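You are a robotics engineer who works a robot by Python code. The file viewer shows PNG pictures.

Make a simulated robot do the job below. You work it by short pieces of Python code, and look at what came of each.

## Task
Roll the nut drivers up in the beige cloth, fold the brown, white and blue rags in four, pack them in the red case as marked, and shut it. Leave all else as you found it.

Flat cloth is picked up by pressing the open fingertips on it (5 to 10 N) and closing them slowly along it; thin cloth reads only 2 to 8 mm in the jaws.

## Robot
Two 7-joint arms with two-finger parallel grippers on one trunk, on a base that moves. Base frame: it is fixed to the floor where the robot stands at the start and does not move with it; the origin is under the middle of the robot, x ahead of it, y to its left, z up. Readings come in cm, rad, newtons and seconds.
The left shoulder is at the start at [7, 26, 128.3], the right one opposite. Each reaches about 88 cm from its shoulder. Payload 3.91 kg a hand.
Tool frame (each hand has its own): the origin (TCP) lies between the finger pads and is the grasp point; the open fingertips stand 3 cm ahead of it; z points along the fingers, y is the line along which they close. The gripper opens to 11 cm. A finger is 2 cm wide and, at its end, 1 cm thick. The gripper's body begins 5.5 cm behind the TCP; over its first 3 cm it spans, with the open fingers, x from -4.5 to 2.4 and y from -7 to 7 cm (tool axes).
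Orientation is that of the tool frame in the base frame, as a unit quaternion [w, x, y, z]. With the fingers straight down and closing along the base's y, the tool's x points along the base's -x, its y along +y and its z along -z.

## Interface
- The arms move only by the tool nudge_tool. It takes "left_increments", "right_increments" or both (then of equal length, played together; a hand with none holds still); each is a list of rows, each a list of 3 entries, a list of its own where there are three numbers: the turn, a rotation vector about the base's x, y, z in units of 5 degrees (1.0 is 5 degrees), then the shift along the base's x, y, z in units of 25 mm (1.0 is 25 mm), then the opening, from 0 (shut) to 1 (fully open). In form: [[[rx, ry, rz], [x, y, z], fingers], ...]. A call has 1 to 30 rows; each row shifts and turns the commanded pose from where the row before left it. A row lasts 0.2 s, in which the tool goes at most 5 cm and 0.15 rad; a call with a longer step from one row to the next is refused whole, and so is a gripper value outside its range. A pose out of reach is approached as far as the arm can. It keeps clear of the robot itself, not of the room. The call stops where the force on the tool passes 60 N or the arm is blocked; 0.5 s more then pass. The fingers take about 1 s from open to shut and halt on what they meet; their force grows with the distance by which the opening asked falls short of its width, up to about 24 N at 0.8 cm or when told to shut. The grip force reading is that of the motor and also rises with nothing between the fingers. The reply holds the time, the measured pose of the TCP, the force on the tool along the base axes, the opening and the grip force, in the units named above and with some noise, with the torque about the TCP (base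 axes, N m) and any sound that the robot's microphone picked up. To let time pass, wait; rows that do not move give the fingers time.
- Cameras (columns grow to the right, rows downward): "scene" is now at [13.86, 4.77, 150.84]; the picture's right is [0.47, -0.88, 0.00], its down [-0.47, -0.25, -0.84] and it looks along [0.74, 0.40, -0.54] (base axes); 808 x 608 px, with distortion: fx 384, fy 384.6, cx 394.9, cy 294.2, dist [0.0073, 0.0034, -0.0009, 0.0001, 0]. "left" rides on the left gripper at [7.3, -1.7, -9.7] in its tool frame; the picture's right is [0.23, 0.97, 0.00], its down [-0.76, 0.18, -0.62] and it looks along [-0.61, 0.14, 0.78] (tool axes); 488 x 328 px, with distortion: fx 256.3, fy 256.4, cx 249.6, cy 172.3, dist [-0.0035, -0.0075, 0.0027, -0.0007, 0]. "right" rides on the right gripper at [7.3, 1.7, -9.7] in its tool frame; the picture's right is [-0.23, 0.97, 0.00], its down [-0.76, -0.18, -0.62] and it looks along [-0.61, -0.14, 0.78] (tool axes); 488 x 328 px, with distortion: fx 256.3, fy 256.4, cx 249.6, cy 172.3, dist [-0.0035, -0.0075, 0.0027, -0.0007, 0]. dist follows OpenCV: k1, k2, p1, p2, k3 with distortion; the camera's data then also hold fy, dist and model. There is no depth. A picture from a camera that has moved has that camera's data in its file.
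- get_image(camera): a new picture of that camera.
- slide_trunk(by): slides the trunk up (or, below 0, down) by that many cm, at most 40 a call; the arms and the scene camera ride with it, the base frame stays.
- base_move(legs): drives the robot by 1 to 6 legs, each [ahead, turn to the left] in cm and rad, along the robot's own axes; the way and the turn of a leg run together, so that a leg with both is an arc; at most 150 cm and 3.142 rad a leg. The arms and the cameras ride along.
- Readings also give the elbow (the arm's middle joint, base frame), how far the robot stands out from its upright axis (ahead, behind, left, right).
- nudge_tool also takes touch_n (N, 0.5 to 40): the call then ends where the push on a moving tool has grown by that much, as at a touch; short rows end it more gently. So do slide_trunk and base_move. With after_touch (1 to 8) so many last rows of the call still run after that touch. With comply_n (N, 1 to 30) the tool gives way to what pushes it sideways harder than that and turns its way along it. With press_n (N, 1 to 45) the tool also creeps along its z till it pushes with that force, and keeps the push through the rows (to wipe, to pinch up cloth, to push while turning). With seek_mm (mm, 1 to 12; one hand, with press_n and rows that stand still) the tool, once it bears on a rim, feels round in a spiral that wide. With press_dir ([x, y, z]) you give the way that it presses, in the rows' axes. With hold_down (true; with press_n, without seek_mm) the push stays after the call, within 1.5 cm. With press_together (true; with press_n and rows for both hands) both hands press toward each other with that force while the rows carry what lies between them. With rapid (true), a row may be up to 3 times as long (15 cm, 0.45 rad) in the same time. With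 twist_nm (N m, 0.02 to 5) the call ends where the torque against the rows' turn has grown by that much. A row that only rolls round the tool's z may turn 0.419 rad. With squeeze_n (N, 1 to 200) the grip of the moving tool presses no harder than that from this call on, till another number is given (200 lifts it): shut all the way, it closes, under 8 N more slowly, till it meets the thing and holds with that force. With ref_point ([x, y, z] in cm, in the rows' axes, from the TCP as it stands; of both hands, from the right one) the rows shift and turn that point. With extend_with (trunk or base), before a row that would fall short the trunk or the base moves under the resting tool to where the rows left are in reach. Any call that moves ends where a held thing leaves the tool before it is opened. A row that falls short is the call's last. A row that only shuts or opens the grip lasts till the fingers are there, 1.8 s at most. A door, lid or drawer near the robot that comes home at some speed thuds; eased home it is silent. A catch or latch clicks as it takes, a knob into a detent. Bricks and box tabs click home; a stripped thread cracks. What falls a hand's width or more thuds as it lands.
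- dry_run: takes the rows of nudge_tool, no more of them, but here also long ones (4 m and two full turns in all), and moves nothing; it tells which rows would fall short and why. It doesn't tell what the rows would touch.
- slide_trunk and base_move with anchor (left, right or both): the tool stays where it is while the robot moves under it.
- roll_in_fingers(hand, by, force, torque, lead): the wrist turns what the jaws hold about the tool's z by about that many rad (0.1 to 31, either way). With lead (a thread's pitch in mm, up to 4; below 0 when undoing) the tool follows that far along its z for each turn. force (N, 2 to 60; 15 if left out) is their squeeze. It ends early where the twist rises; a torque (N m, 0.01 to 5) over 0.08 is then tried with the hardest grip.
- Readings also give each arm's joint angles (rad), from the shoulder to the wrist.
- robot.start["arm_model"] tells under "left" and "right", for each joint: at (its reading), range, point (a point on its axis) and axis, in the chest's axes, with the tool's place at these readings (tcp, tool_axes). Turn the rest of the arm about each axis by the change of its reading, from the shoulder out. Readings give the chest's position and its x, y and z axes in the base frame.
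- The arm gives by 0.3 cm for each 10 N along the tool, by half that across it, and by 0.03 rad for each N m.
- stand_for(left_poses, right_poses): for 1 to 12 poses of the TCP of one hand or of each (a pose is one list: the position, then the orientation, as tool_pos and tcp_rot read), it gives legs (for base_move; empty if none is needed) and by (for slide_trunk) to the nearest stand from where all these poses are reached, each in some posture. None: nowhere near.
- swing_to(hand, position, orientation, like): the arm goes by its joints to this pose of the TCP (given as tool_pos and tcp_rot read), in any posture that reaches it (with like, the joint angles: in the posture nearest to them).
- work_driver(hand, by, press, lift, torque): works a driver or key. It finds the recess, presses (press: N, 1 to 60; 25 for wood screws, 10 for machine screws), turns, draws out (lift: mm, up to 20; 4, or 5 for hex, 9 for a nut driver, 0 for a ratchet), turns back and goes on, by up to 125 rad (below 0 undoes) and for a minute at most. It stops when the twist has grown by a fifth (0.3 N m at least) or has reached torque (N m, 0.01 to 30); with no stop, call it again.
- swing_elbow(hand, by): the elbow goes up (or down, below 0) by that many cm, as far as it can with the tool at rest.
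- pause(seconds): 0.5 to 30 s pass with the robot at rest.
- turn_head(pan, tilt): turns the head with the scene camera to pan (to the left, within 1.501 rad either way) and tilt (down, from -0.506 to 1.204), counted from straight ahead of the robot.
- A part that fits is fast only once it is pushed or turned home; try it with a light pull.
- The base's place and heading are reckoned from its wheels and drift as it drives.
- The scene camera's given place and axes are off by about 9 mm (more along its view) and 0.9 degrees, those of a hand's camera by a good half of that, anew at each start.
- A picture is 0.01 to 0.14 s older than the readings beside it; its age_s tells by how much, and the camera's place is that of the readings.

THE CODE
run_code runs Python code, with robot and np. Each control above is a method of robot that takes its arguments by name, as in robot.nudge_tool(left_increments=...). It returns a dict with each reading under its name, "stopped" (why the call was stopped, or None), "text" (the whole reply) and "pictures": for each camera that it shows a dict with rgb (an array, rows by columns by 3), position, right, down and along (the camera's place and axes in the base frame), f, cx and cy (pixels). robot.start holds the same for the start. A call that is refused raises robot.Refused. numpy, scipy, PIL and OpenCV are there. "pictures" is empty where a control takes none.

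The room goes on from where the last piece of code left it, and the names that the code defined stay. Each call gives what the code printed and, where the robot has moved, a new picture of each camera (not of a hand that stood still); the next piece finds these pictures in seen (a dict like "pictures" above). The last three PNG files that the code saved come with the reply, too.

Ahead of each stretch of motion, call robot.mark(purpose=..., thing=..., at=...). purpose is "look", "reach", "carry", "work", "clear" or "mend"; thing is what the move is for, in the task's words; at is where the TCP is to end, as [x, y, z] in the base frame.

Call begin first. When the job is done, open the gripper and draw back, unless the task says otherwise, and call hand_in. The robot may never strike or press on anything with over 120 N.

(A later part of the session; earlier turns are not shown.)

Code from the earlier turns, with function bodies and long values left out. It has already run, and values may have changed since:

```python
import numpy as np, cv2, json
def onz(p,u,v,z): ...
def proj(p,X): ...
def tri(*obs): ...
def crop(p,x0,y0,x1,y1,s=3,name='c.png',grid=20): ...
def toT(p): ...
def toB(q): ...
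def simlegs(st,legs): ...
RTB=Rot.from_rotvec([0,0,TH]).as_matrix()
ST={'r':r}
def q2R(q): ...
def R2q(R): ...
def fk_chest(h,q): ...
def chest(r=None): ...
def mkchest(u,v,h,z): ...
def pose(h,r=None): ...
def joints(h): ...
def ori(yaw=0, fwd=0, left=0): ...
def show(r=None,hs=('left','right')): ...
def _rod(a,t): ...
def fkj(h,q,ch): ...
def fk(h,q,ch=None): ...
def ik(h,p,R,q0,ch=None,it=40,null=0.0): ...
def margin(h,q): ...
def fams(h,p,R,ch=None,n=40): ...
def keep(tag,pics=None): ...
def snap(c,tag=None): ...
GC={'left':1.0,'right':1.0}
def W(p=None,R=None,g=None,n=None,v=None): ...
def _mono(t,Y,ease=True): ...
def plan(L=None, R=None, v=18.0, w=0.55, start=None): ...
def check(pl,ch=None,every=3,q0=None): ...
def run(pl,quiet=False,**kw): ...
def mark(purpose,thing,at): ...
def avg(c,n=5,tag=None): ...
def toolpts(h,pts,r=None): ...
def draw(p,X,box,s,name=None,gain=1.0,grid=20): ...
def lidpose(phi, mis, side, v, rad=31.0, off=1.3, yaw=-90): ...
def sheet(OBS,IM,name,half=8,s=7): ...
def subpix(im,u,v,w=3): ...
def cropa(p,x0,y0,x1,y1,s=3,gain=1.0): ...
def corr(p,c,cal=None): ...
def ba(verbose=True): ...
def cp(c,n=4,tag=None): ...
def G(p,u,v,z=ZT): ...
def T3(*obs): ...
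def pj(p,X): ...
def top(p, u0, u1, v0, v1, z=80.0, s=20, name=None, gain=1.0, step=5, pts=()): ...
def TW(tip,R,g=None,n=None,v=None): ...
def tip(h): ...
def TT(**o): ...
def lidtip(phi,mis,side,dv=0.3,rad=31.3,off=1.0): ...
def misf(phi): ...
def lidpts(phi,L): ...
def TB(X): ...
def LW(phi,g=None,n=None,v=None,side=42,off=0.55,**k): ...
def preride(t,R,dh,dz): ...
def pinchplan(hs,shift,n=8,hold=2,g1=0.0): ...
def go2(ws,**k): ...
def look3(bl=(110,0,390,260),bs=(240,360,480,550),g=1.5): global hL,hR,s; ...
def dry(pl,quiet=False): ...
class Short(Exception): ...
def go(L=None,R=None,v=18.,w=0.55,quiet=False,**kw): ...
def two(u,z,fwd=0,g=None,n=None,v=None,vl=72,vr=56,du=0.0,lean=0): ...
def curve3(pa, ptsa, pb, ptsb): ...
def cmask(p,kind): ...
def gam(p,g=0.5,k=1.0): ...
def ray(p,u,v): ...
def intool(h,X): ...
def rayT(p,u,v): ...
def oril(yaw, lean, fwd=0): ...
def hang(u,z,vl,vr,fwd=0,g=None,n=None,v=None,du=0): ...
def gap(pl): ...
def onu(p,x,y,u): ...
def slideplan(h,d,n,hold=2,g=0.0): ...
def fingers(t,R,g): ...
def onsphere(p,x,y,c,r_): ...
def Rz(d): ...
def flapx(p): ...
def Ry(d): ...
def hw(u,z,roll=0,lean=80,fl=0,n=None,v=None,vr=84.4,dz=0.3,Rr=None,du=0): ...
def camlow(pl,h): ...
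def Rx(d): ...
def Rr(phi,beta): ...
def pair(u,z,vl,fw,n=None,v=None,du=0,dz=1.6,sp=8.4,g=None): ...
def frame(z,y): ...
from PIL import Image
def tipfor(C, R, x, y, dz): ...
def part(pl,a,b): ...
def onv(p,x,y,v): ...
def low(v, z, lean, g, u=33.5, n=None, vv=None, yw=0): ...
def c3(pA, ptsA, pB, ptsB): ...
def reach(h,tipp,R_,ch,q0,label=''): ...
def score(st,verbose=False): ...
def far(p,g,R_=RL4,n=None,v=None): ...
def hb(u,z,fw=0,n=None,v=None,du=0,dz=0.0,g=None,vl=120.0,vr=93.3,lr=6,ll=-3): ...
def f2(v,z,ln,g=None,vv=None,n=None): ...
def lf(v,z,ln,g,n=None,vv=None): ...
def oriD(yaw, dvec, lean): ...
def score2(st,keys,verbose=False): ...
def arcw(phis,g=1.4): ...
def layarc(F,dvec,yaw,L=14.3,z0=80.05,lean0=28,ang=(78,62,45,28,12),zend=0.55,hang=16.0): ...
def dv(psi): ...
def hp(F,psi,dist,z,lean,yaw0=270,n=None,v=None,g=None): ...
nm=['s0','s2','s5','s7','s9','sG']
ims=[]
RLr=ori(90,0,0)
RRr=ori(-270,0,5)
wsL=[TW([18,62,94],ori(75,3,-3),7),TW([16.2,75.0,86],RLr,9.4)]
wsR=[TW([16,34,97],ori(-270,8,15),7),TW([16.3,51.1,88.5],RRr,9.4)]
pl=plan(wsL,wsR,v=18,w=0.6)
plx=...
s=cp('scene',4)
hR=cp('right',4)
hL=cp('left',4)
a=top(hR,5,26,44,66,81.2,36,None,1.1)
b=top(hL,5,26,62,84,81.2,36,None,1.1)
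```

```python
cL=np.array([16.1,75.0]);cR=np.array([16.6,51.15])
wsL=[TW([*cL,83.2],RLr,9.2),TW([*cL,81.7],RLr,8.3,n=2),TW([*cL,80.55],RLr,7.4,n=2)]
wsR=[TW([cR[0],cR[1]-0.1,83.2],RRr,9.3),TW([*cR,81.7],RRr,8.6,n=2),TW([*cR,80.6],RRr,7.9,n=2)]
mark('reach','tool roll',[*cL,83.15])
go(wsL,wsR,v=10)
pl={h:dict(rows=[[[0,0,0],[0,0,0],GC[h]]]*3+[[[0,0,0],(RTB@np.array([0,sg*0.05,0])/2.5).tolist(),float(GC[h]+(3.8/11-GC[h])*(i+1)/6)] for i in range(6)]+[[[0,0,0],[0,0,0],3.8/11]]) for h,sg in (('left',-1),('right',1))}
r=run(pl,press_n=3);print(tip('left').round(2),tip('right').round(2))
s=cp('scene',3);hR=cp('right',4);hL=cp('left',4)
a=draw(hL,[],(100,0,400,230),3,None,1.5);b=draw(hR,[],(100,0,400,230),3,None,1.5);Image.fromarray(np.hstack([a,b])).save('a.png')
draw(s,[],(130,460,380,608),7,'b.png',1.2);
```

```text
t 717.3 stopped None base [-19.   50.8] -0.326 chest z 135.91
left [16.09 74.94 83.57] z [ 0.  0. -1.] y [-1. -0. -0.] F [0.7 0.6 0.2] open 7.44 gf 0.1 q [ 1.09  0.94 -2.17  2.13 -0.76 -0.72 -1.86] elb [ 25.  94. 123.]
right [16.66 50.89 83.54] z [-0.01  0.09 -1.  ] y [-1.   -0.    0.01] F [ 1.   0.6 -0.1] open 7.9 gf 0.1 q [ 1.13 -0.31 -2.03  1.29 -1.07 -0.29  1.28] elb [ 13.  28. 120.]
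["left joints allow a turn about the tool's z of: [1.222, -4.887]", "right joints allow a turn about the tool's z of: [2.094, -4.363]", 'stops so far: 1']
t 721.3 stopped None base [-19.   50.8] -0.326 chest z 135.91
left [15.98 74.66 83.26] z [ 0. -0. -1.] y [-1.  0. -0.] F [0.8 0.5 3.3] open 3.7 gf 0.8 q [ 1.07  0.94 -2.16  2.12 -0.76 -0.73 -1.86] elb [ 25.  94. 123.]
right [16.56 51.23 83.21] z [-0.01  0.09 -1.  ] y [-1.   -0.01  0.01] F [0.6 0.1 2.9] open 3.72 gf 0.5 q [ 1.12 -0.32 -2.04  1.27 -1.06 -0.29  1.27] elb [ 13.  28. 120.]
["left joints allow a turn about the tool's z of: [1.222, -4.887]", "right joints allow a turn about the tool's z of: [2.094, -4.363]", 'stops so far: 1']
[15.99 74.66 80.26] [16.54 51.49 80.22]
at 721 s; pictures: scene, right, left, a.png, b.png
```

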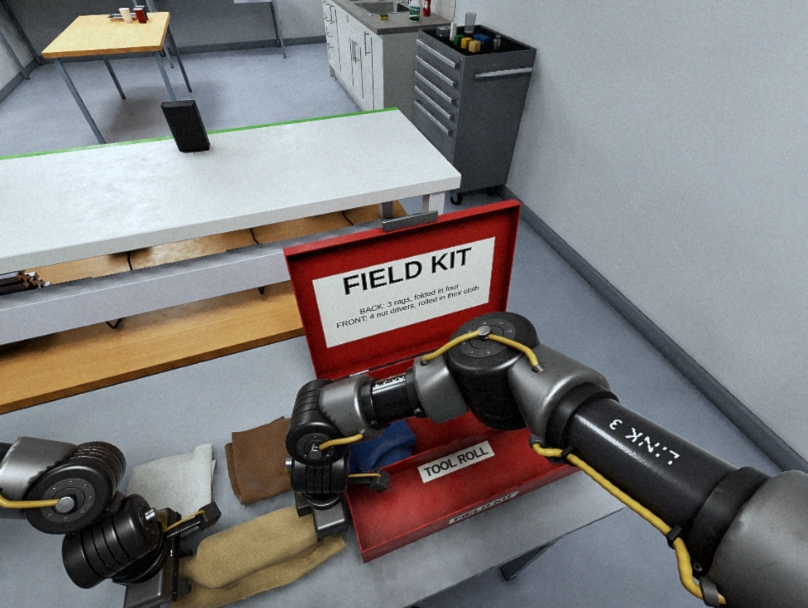

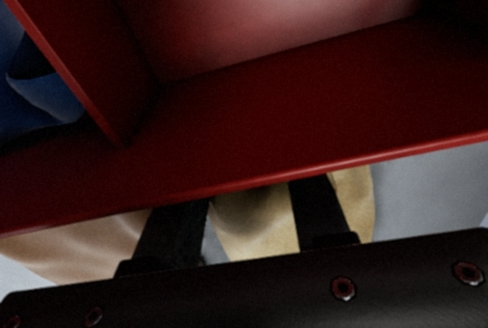

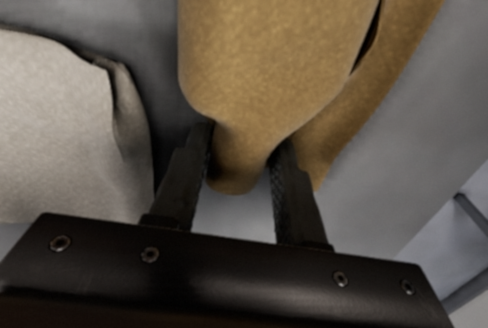

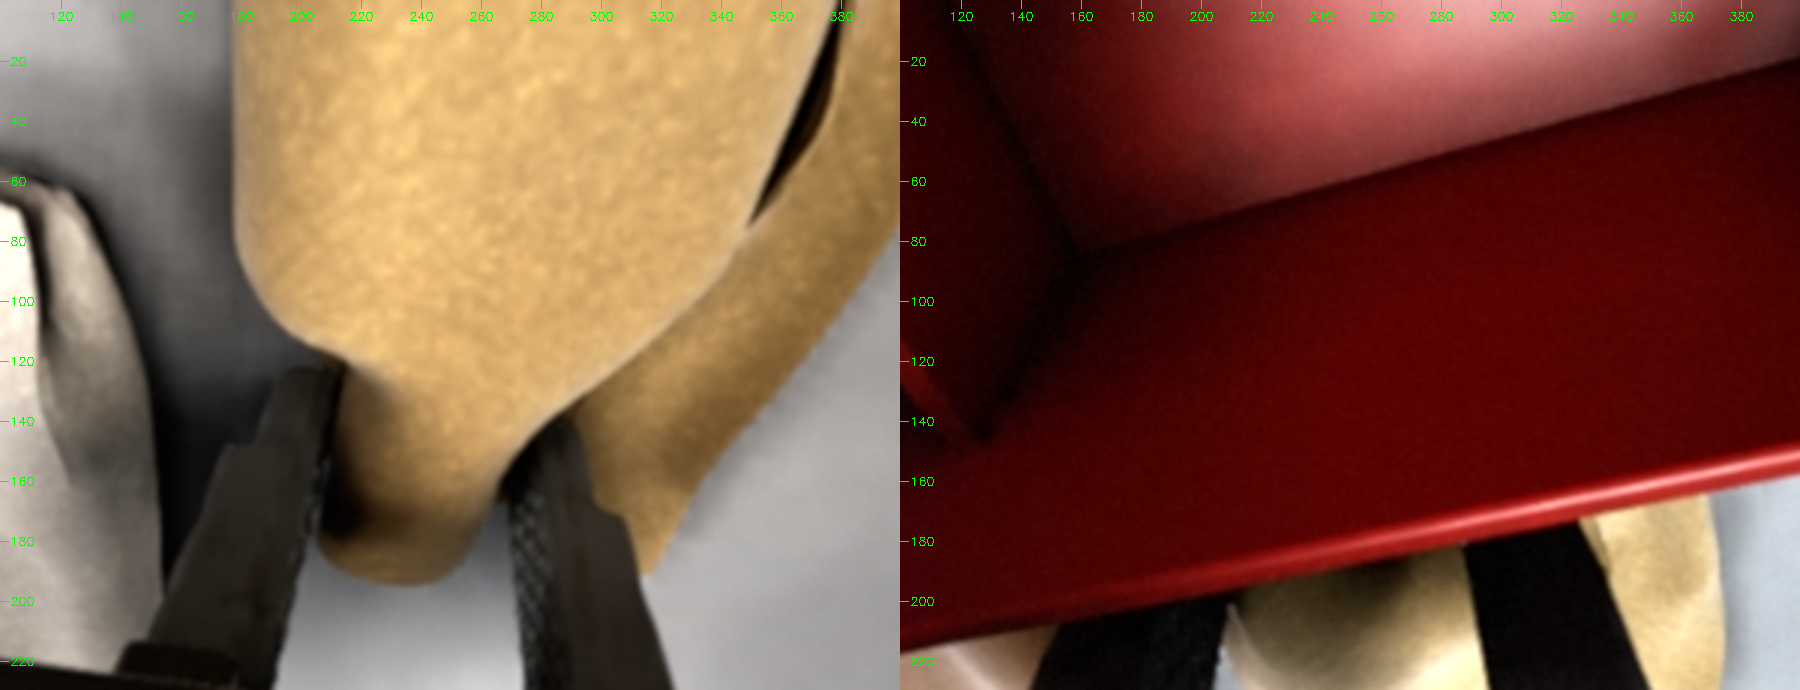

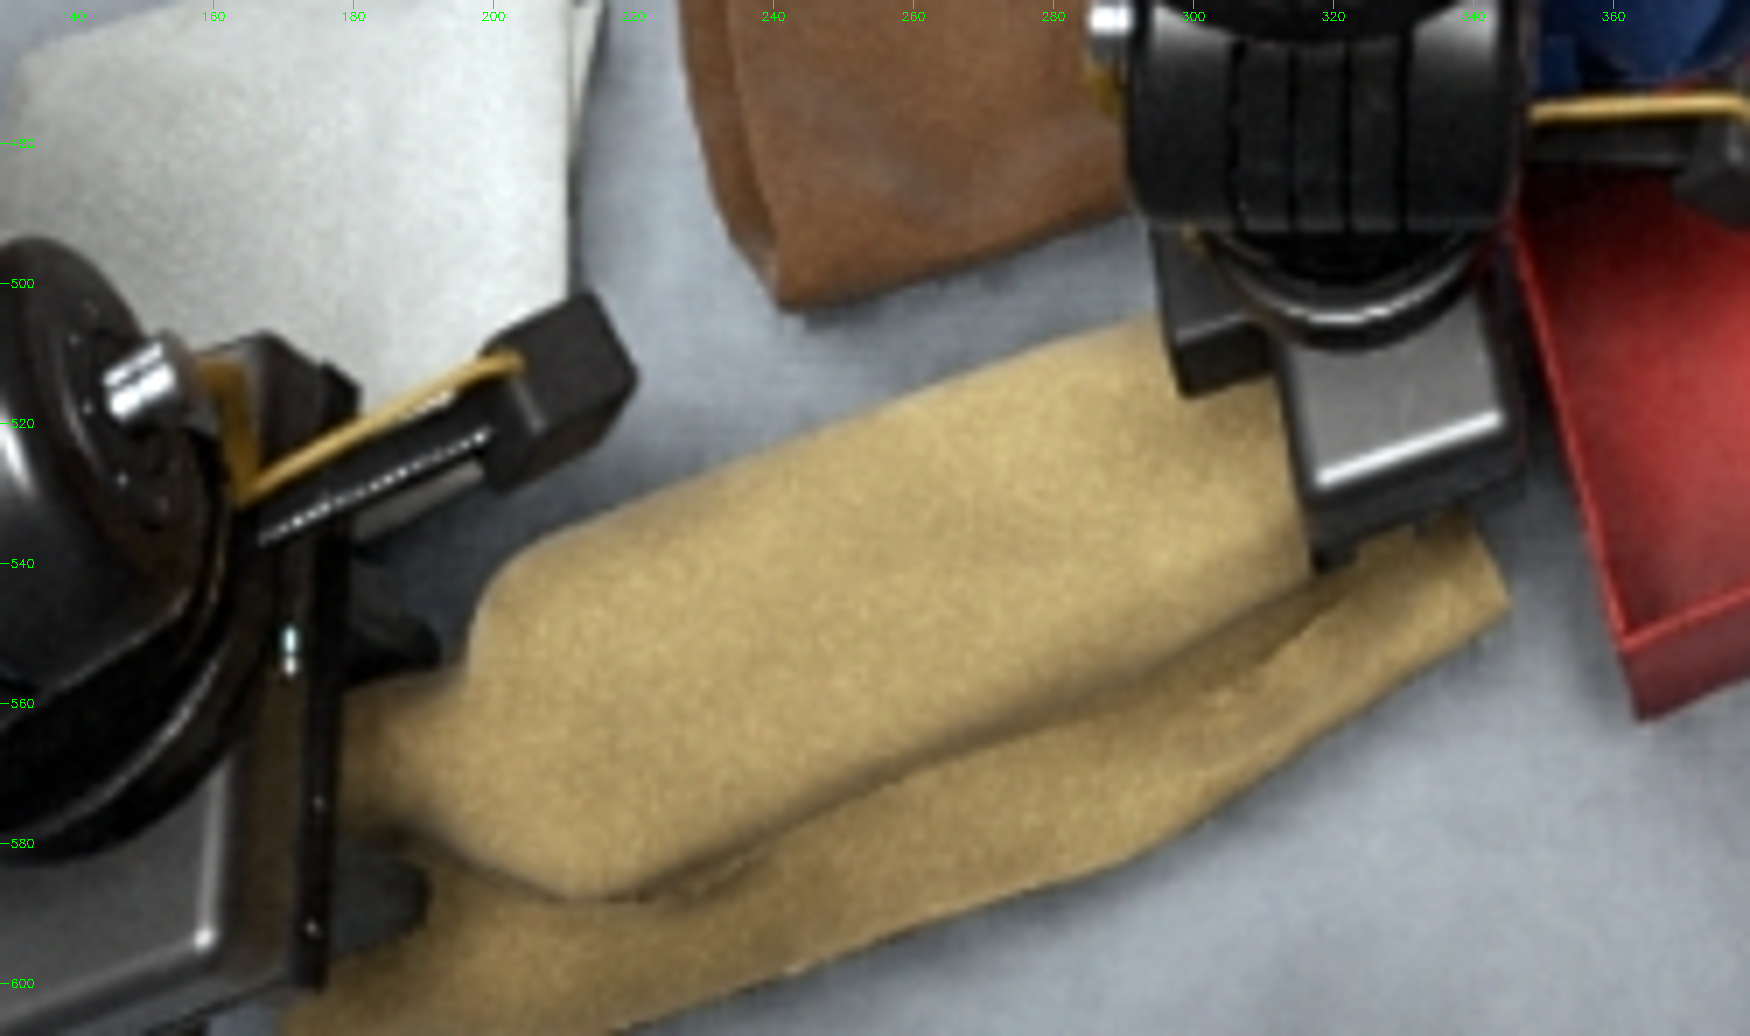

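```python
pl={h:dict(rows=[[[0,0,0],(RTB@np.array([0,sg*0.03,0])/2.5).tolist(),float(GC[h]*(1-(i+1)/5))] for i in range(5)]+[[[0,0,0],[0,0,0],0.0]]*5) for h,sg in (('left',-1),('right',1))}
r=run(pl,press_n=2.5);print(tip('left').round(2),tip('right').round(2))
s=cp('scene',3);hR=cp('right',4);hL=cp('left',4)
a=draw(hL,[],(100,0,400,230),3,None,1.5);b=draw(hR,[],(100,50,400,280),3,None,1.5);Image.fromarray(np.hstack([a,b])).save('a.png')
draw(s,[],(130,460,380,608),7,'b.png',1.2);
```

```text
t 724.8 stopped None base [-19.   50.8] -0.326 chest z 135.91
left [15.98 74.49 83.42] z [ 0. -0. -1.] y [-1. -0. -0.] F [0.9 0.3 1.6] open 0.88 gf 24.2 q [ 1.08  0.93 -2.16  2.13 -0.77 -0.73 -1.85] elb [ 25.  94. 123.]
right [16.62 51.43 83.23] z [-0.01  0.08 -1.  ] y [-1.   -0.01  0.01] F [0.1 1.2 2.9] open 0.81 gf 20.5 q [ 1.12 -0.33 -2.03  1.27 -1.07 -0.29  1.27] elb [ 13.  28. 120.]
["left joints allow a turn about the tool's z of: [1.222, -4.887]", "right joints allow a turn about the tool's z of: [2.094, -4.363]", 'stops so far: 1']
[15.99 74.48 80.42] [16.61 51.68 80.24]
at 726 s; pictures: scene, right, left, a.png, b.png
```

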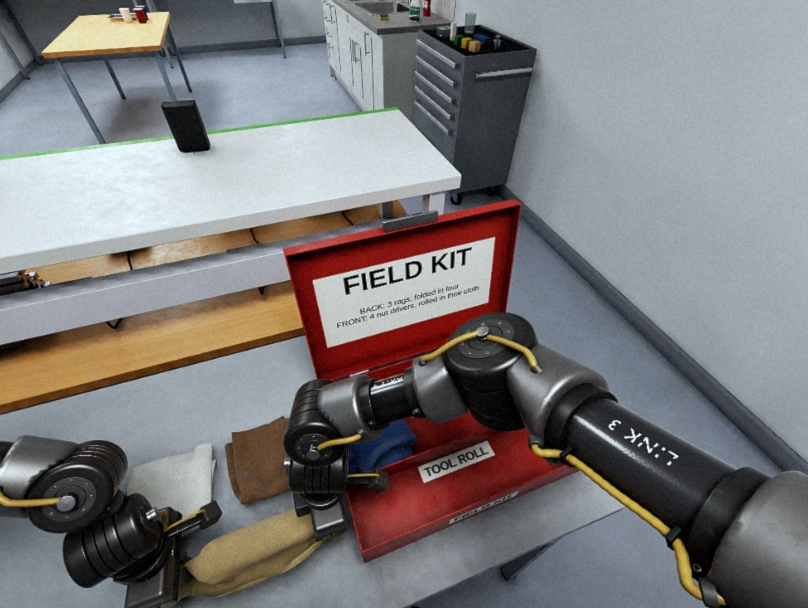

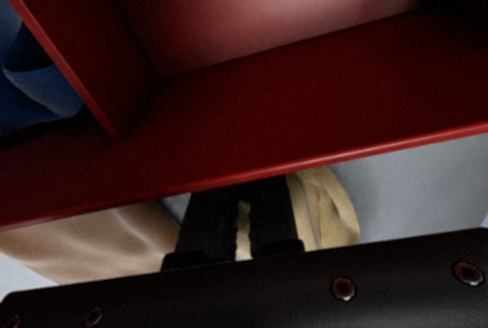

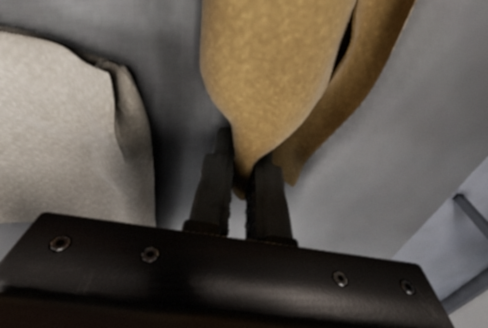

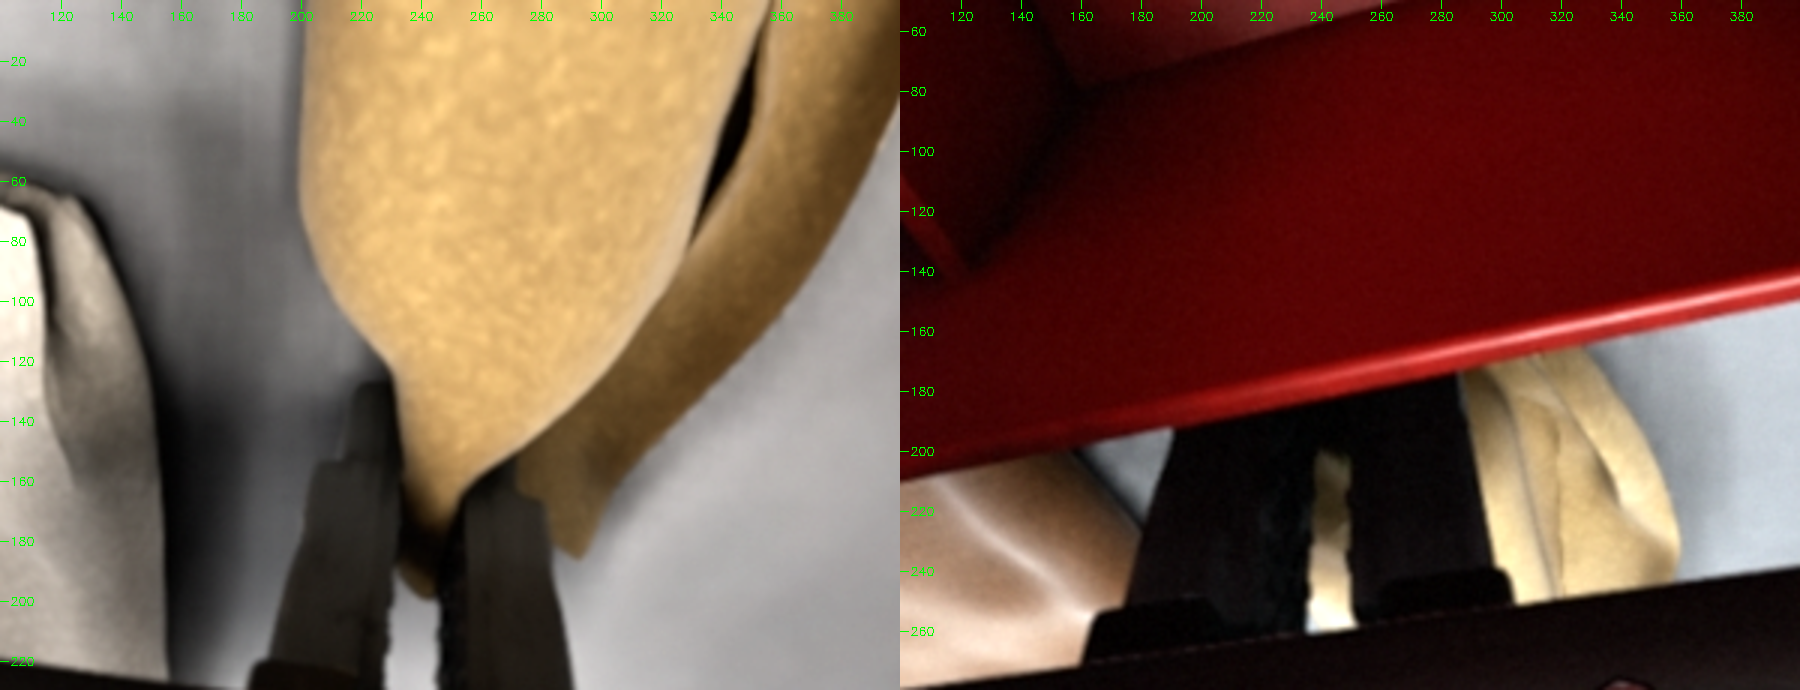

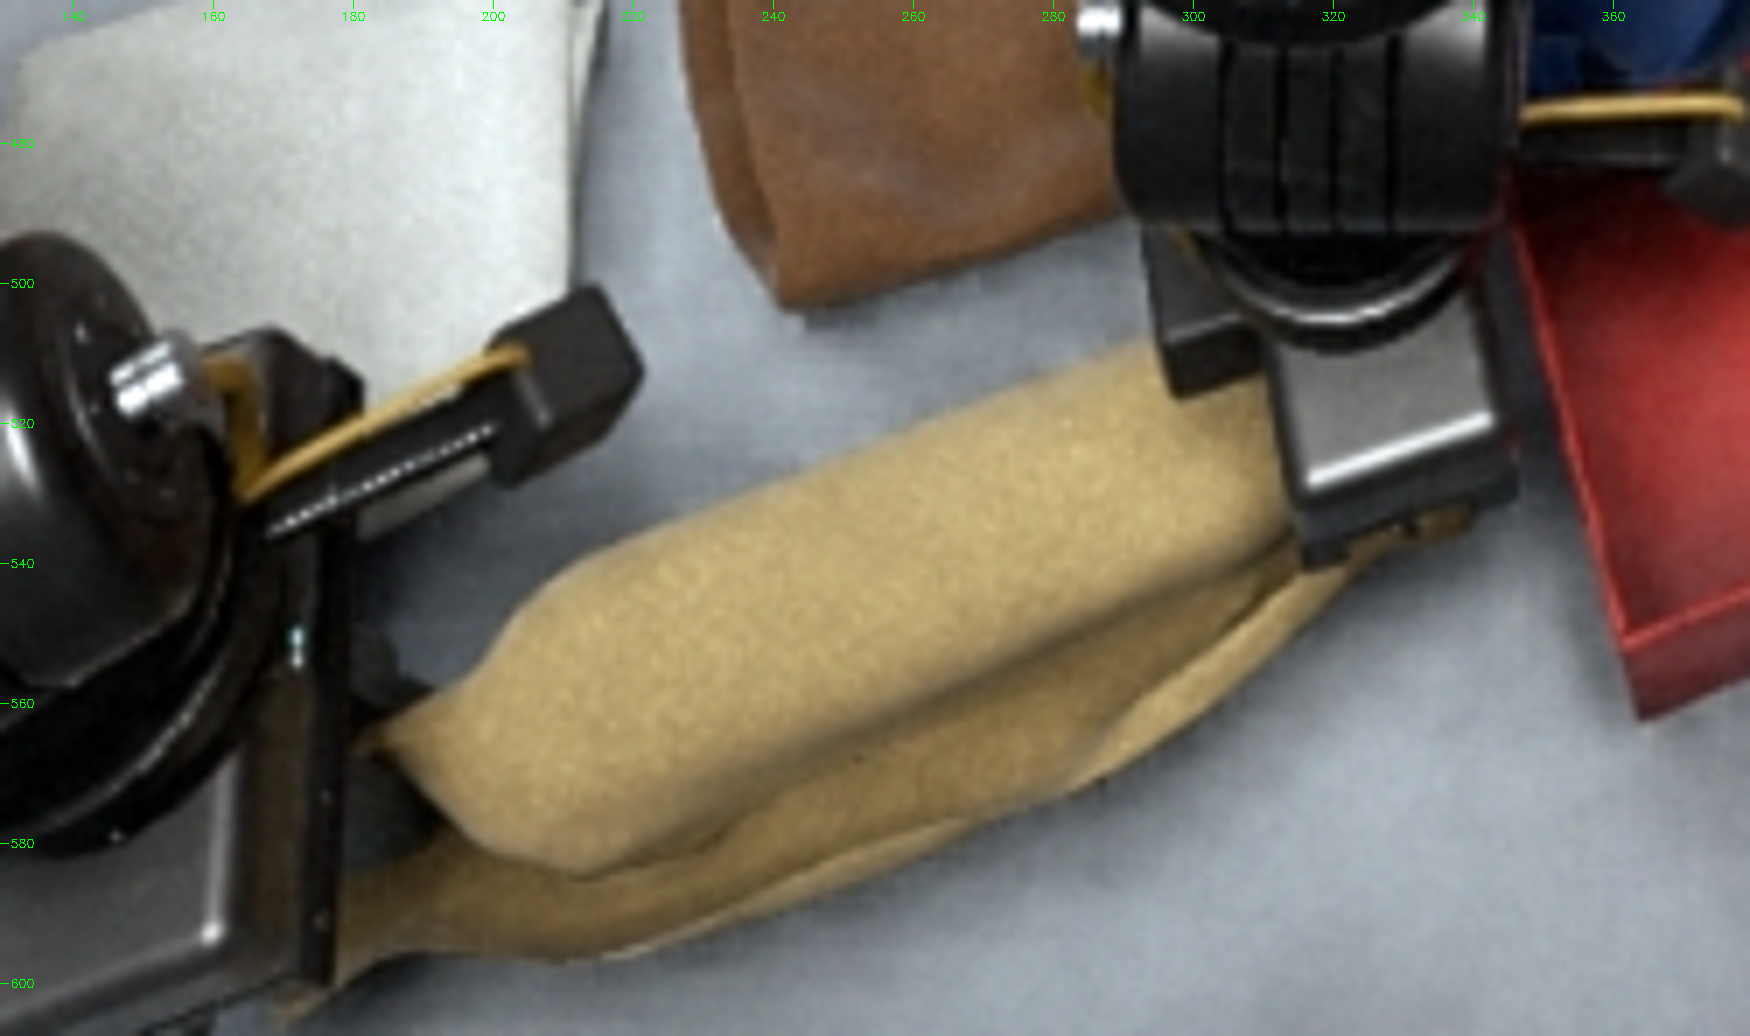

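```python
tl=tip('left').copy();tr=tip('right').copy()
mark('carry','tool roll',[tl[0],tl[1]-0.4,tl[2]+6.5])
wsL=[TW(tl+[0,-0.15,1.2],RLr,0,n=3),TW(tl+[0,-0.4,3.4],RLr,0,n=4),TW(tl+[0,-0.4,3.4],RLr,0,n=2)]
wsR=[TW(tr+[0,0.15,1.3],RRr,0,n=3),TW(tr+[0,0.4,3.55],RRr,0,n=4),TW(tr+[0,0.4,3.55],RRr,0,n=2)]
go(wsL,wsR,v=5)
s=cp('scene',3);hR=cp('right',4);hL=cp('left',4)
a=draw(hL,[],(100,0,400,230),3,None,1.5);b=draw(hR,[],(100,50,400,280),3,None,1.5);Image.fromarray(np.hstack([a,b])).save('a.png')
draw(s,[],(130,460,380,608),7,'b.png',1.2);
```

```text
t 727.9 stopped None base [-19.   50.8] -0.326 chest z 135.91
left [16.02 74.03 86.73] z [-0.    0.01 -1.  ] y [-1. -0.  0.] F [ 0.7  0.4 -1.4] open 0.7 gf 20.2 q [ 1.16  0.92 -2.16  2.23 -0.91 -0.72 -1.69] elb [ 26.  93. 124.]
right [16.59 51.77 86.7 ] z [ 0.01  0.09 -1.  ] y [-1.    0.   -0.01] F [ 0.7  0.6 -1.4] open 0.81 gf 20.5 q [ 1.18 -0.32 -1.97  1.37 -1.14 -0.3   1.36] elb [ 14.  27. 121.]
["left joints allow a turn about the tool's z of: [1.222, -4.712]", "right joints allow a turn about the tool's z of: [1.745, -4.538]", 'stops so far: 1']
at 729 s; pictures: scene, right, left, a.png, b.png
```

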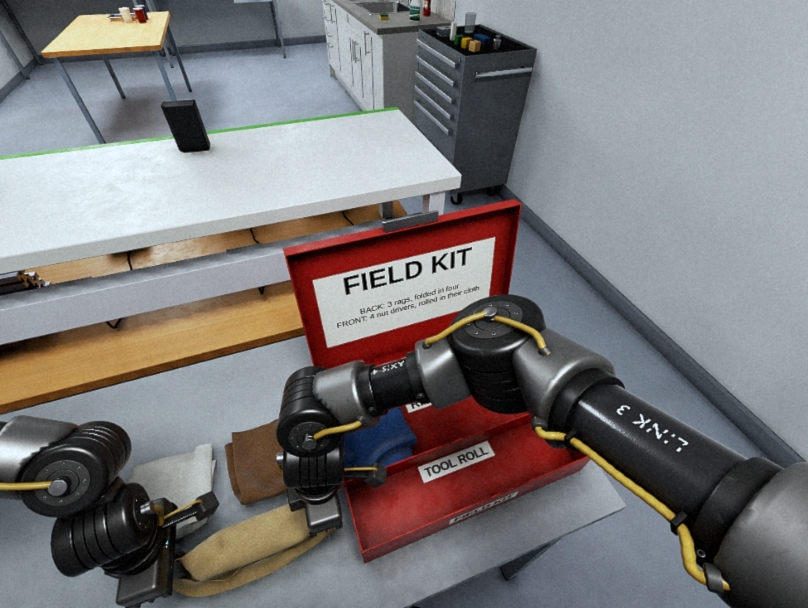

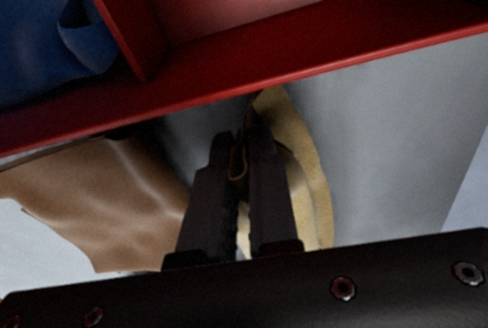

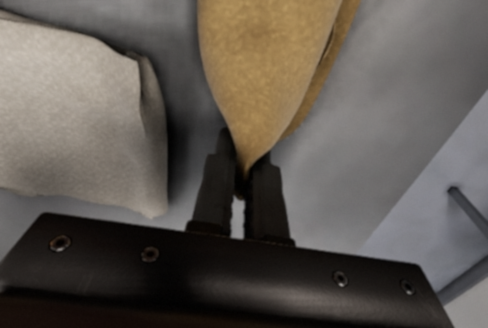

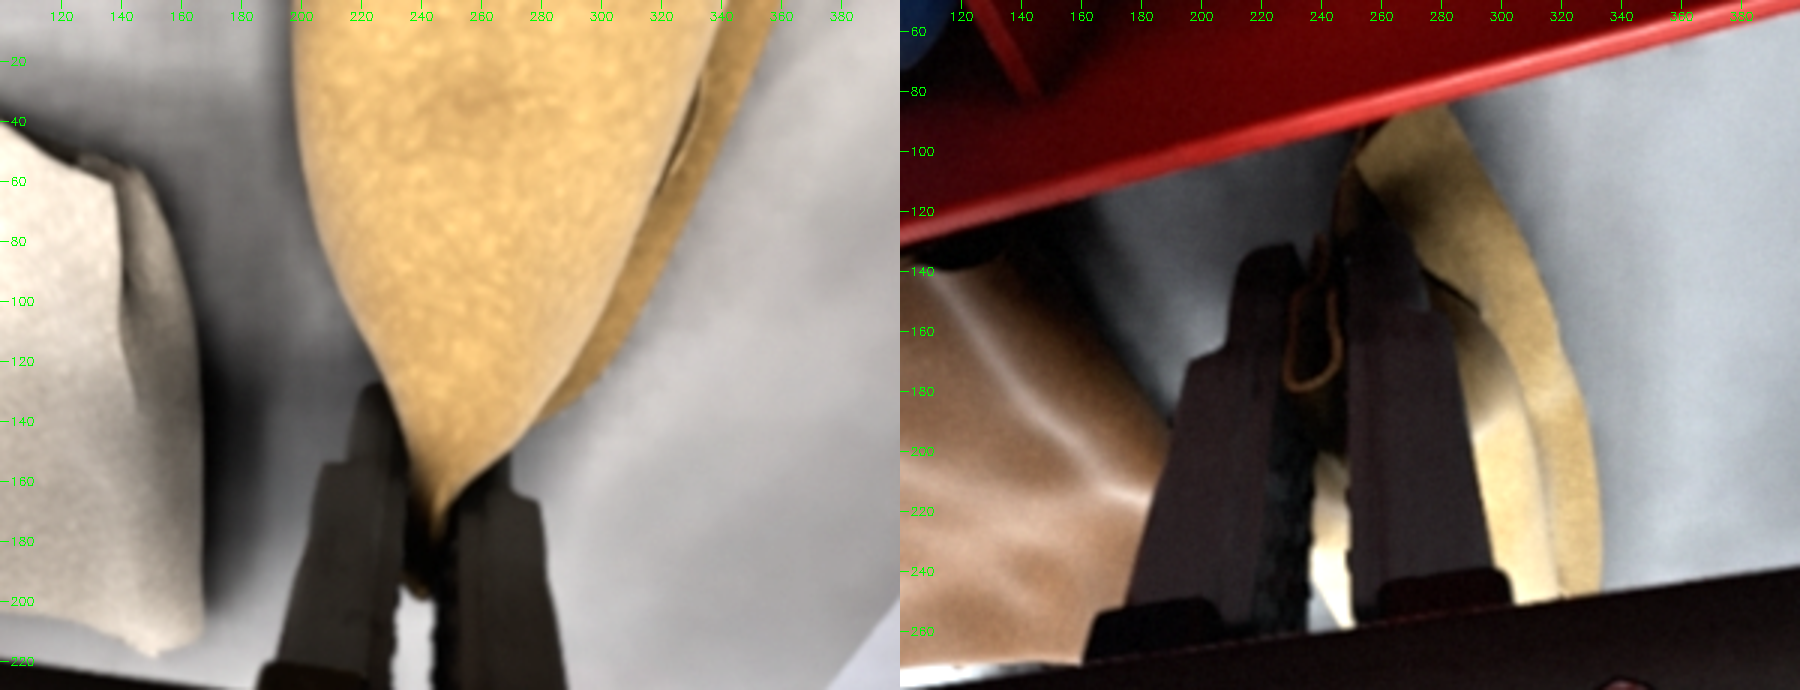

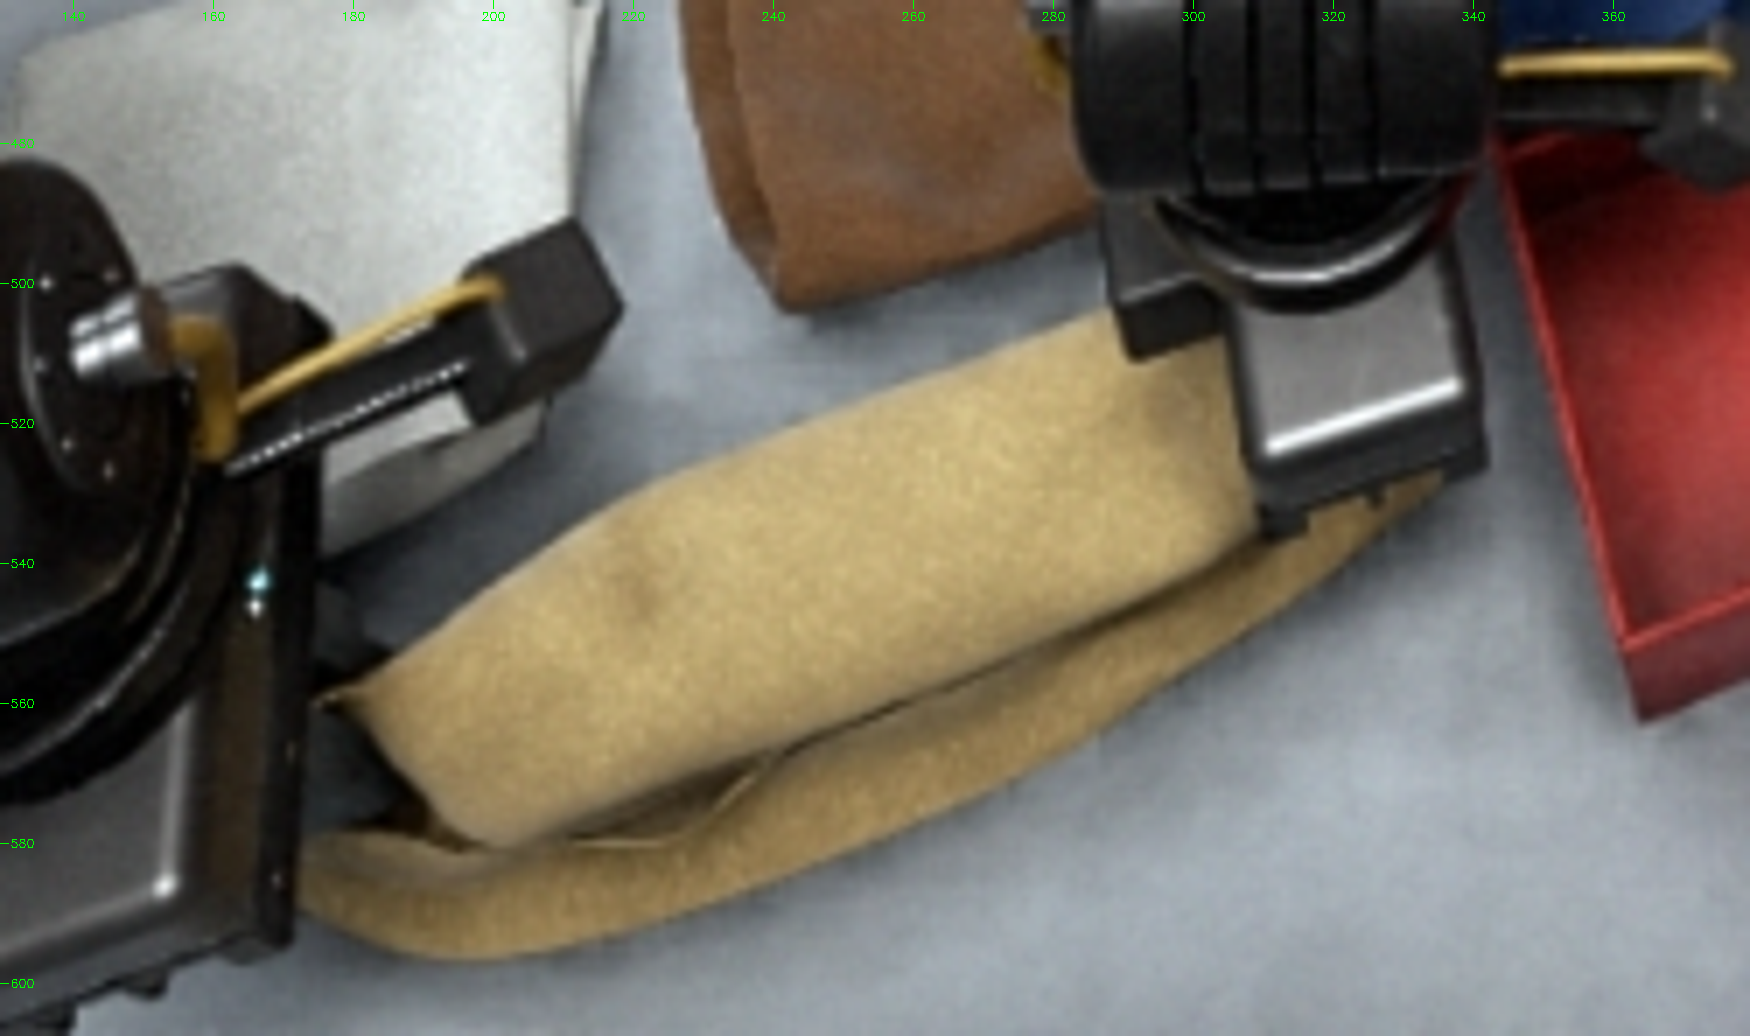

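```python
wsL=[TW(tl+[0,-0.5,7.2],RLr,0,n=5),TW(tl+[0,-0.5,7.2],RLr,0,n=2)]
wsR=[TW(tr+[0,0.45,7.35],RRr,0,n=5),TW(tr+[0,0.45,7.35],RRr,0,n=2)]
go(wsL,wsR,v=5)
s=cp('scene',3);hR=cp('right',4);hL=cp('left',4)
a=draw(hL,[],(100,0,400,230),3,None,1.5);b=draw(hR,[],(100,30,400,260),3,None,2.2);Image.fromarray(np.hstack([a,b])).save('a.png')
draw(s,[],(130,460,380,608),7,'b.png',1.2);
```

```text
t 733.0 stopped None base [-19.   50.8] -0.326 chest z 135.91
left [16.06 73.99 90.62] z [-0.01 -0.   -1.  ] y [-1.    0.    0.01] F [ 0.9  0.7 -1.4] open 0.7 gf 21.2 q [ 1.26  0.95 -2.15  2.34 -1.02 -0.69 -1.57] elb [ 27.  94. 127.]
right [16.64 51.94 90.59] z [-0.    0.08 -1.  ] y [-1.  0.  0.] F [ 0.7  0.6 -1.6] open 0.81 gf 20.3 q [ 1.24 -0.32 -1.9   1.45 -1.23 -0.27  1.44] elb [ 15.  27. 124.]
["left joints allow a turn about the tool's z of: [1.396, -4.538]", "right joints allow a turn about the tool's z of: [1.571, -4.538]", 'stops so far: 1']
at 733 s; pictures: scene, right, left, a.png, b.png
```

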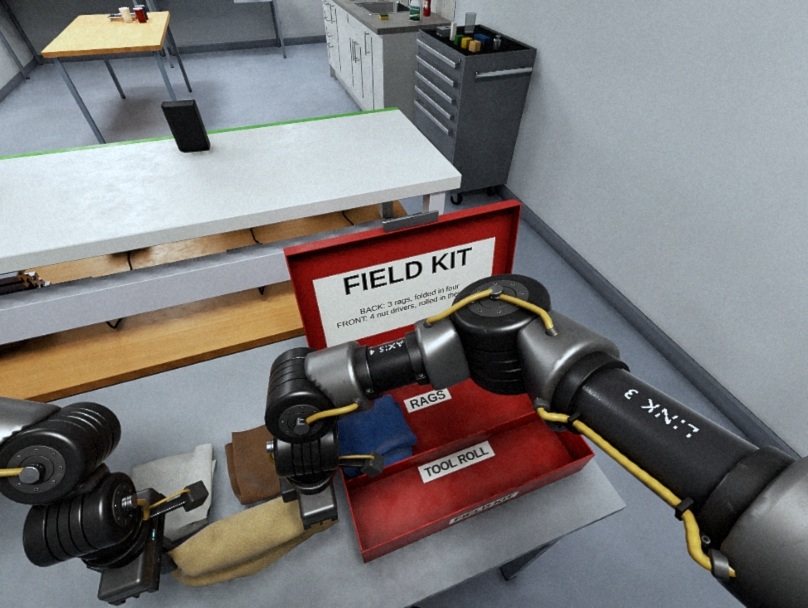

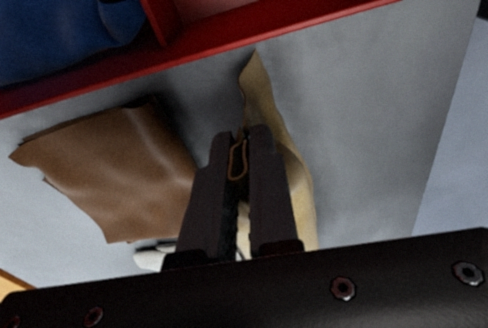

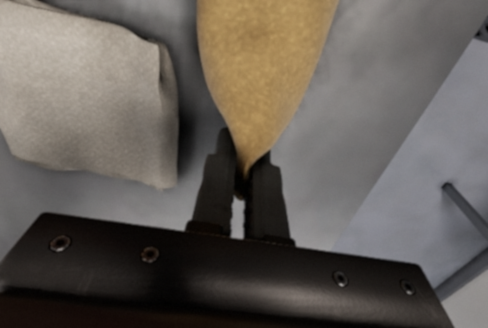

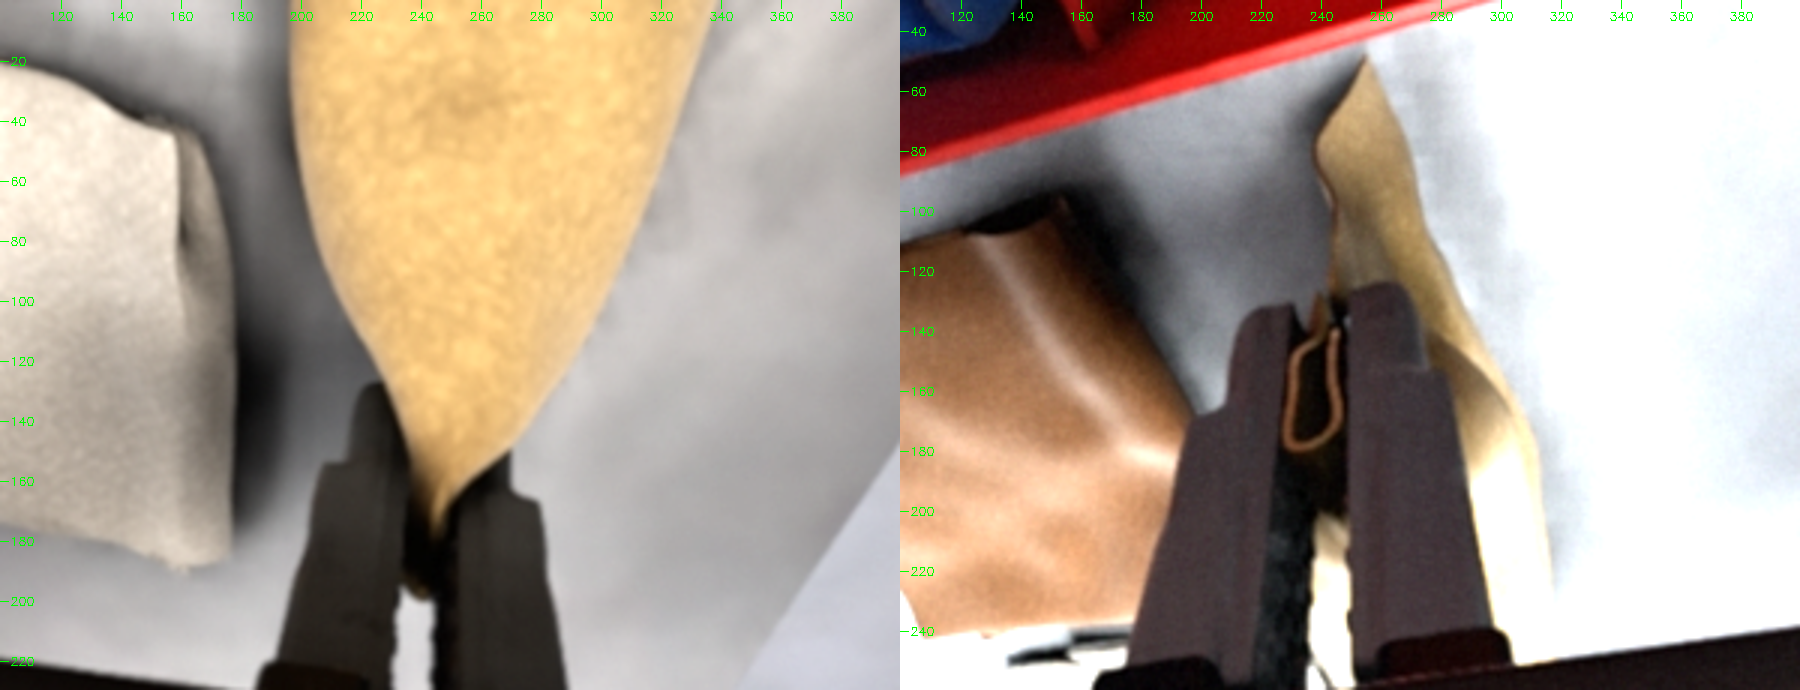

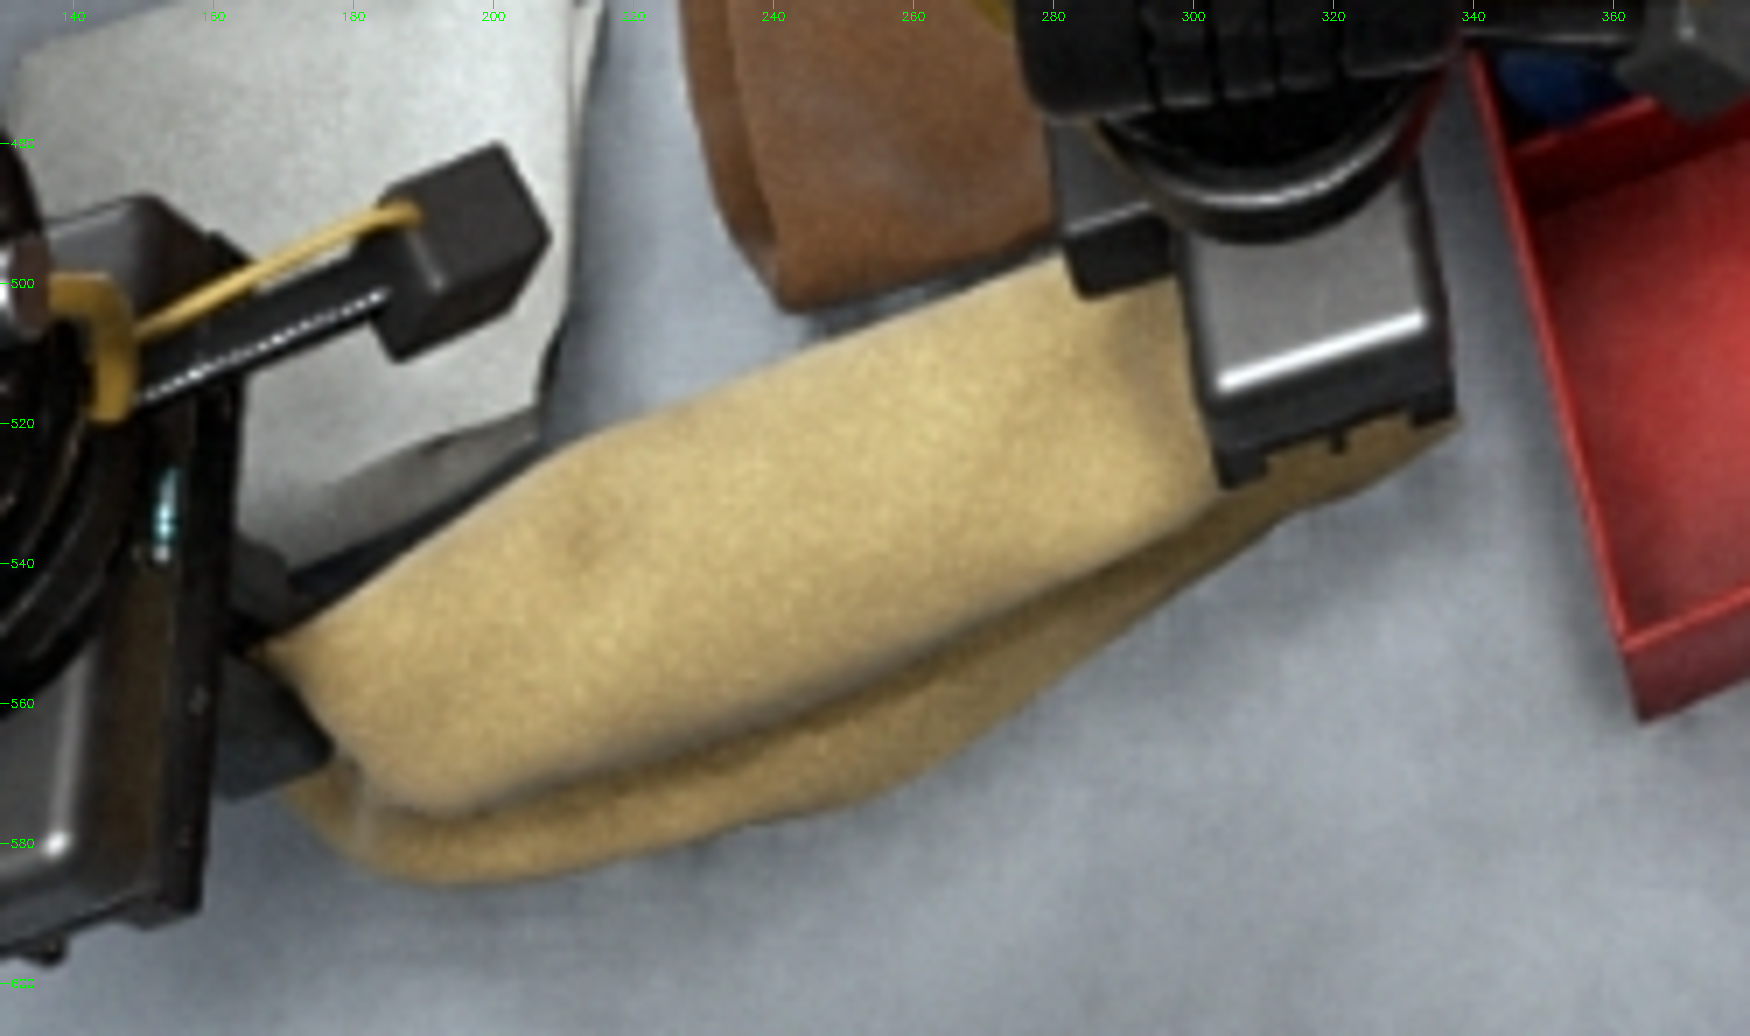

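```python
mark('carry','tool roll',[18.6,37.6,92])
r=robot.slide_trunk(by=6.8);ST['r']=r
a_=tip('left').copy();b_=tip('right').copy();sp=a_[1]-b_[1];print(a_,b_,sp)
wsL=[TW([16.2,a_[1]-4,95.6],RLr,0),TW([17.6,44,95.6],RLr,0),TW([18.6,37.6,93.5],RLr,0),TW([18.6,37.6,89.5],RLr,0)]
wsR=[TW([16.8,b_[1]-4,95.6],RRr,0),TW([18.25,44-sp,95.6],RRr,0),TW([19.25,37.6-sp,93.5],RRr,0),TW([19.25,37.6-sp,89.5],RRr,0)]
pl=plan(wsL,wsR,v=11);check(pl);print(gap(pl).min(),gap(pl).max())
if dry(pl): r=run(pl)
s=cp('scene',3);hR=cp('right',4);hL=cp('left',4)
a=draw(hL,[],(100,0,400,230),3,None,1.3);b=draw(hR,[],(100,0,400,230),3,None,1.6);Image.fromarray(np.hstack([a,b])).save('a.png')
draw(s,[],(330,380,610,580),6,'b.png',1.2);
```

```text
[16.00612624 74.00151915 94.36002998] [16.60774045 52.18002063 94.31043006] 21.821498517880336
left rows 20 worst (np.float64(0.0), 20) min margin 0.14 q end [ 1.24 -0.07 -2.    1.49 -1.14 -0.3  -1.25] elbow [ 26.  57. 129.] [ 33.  94. 134.]
right rows 20 worst (np.float64(0.0), 20) min margin 0.08 q end [ 1.22  0.51 -1.87  1.55 -1.03 -0.23  0.67] elbow [  5.  -2. 130.] [ 16.  27. 134.]
21.8 21.8
DRY(x1): ['every row is in reach']
t 739.7 stopped None base [-19.   50.8] -0.326 chest z 142.64
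left [18.56 37.6  92.55] z [ 0. -0. -1.] y [-1. -0. -0.] F [ 0.9  0.5 -1.5] open 0.7 gf 20.6 q [ 1.26 -0.08 -2.05  1.5  -1.1  -0.28 -1.22] elb [ 27.  57. 130.]
right [19.23 15.47 92.53] z [-0.    0.09 -1.  ] y [-1.   -0.01  0.  ] F [ 0.7  1.  -1.2] open 0.81 gf 20.5 q [ 1.29  0.49 -2.    1.57 -0.95 -0.18  0.72] elb [  6.  -1. 132.]
["left joints allow a turn about the tool's z of: [2.094, -4.363]", "right joints allow a turn about the tool's z of: [2.443, -3.84]", 'stops so far: 1']
at 740 s; pictures: scene, right, left, a.png, b.png
```

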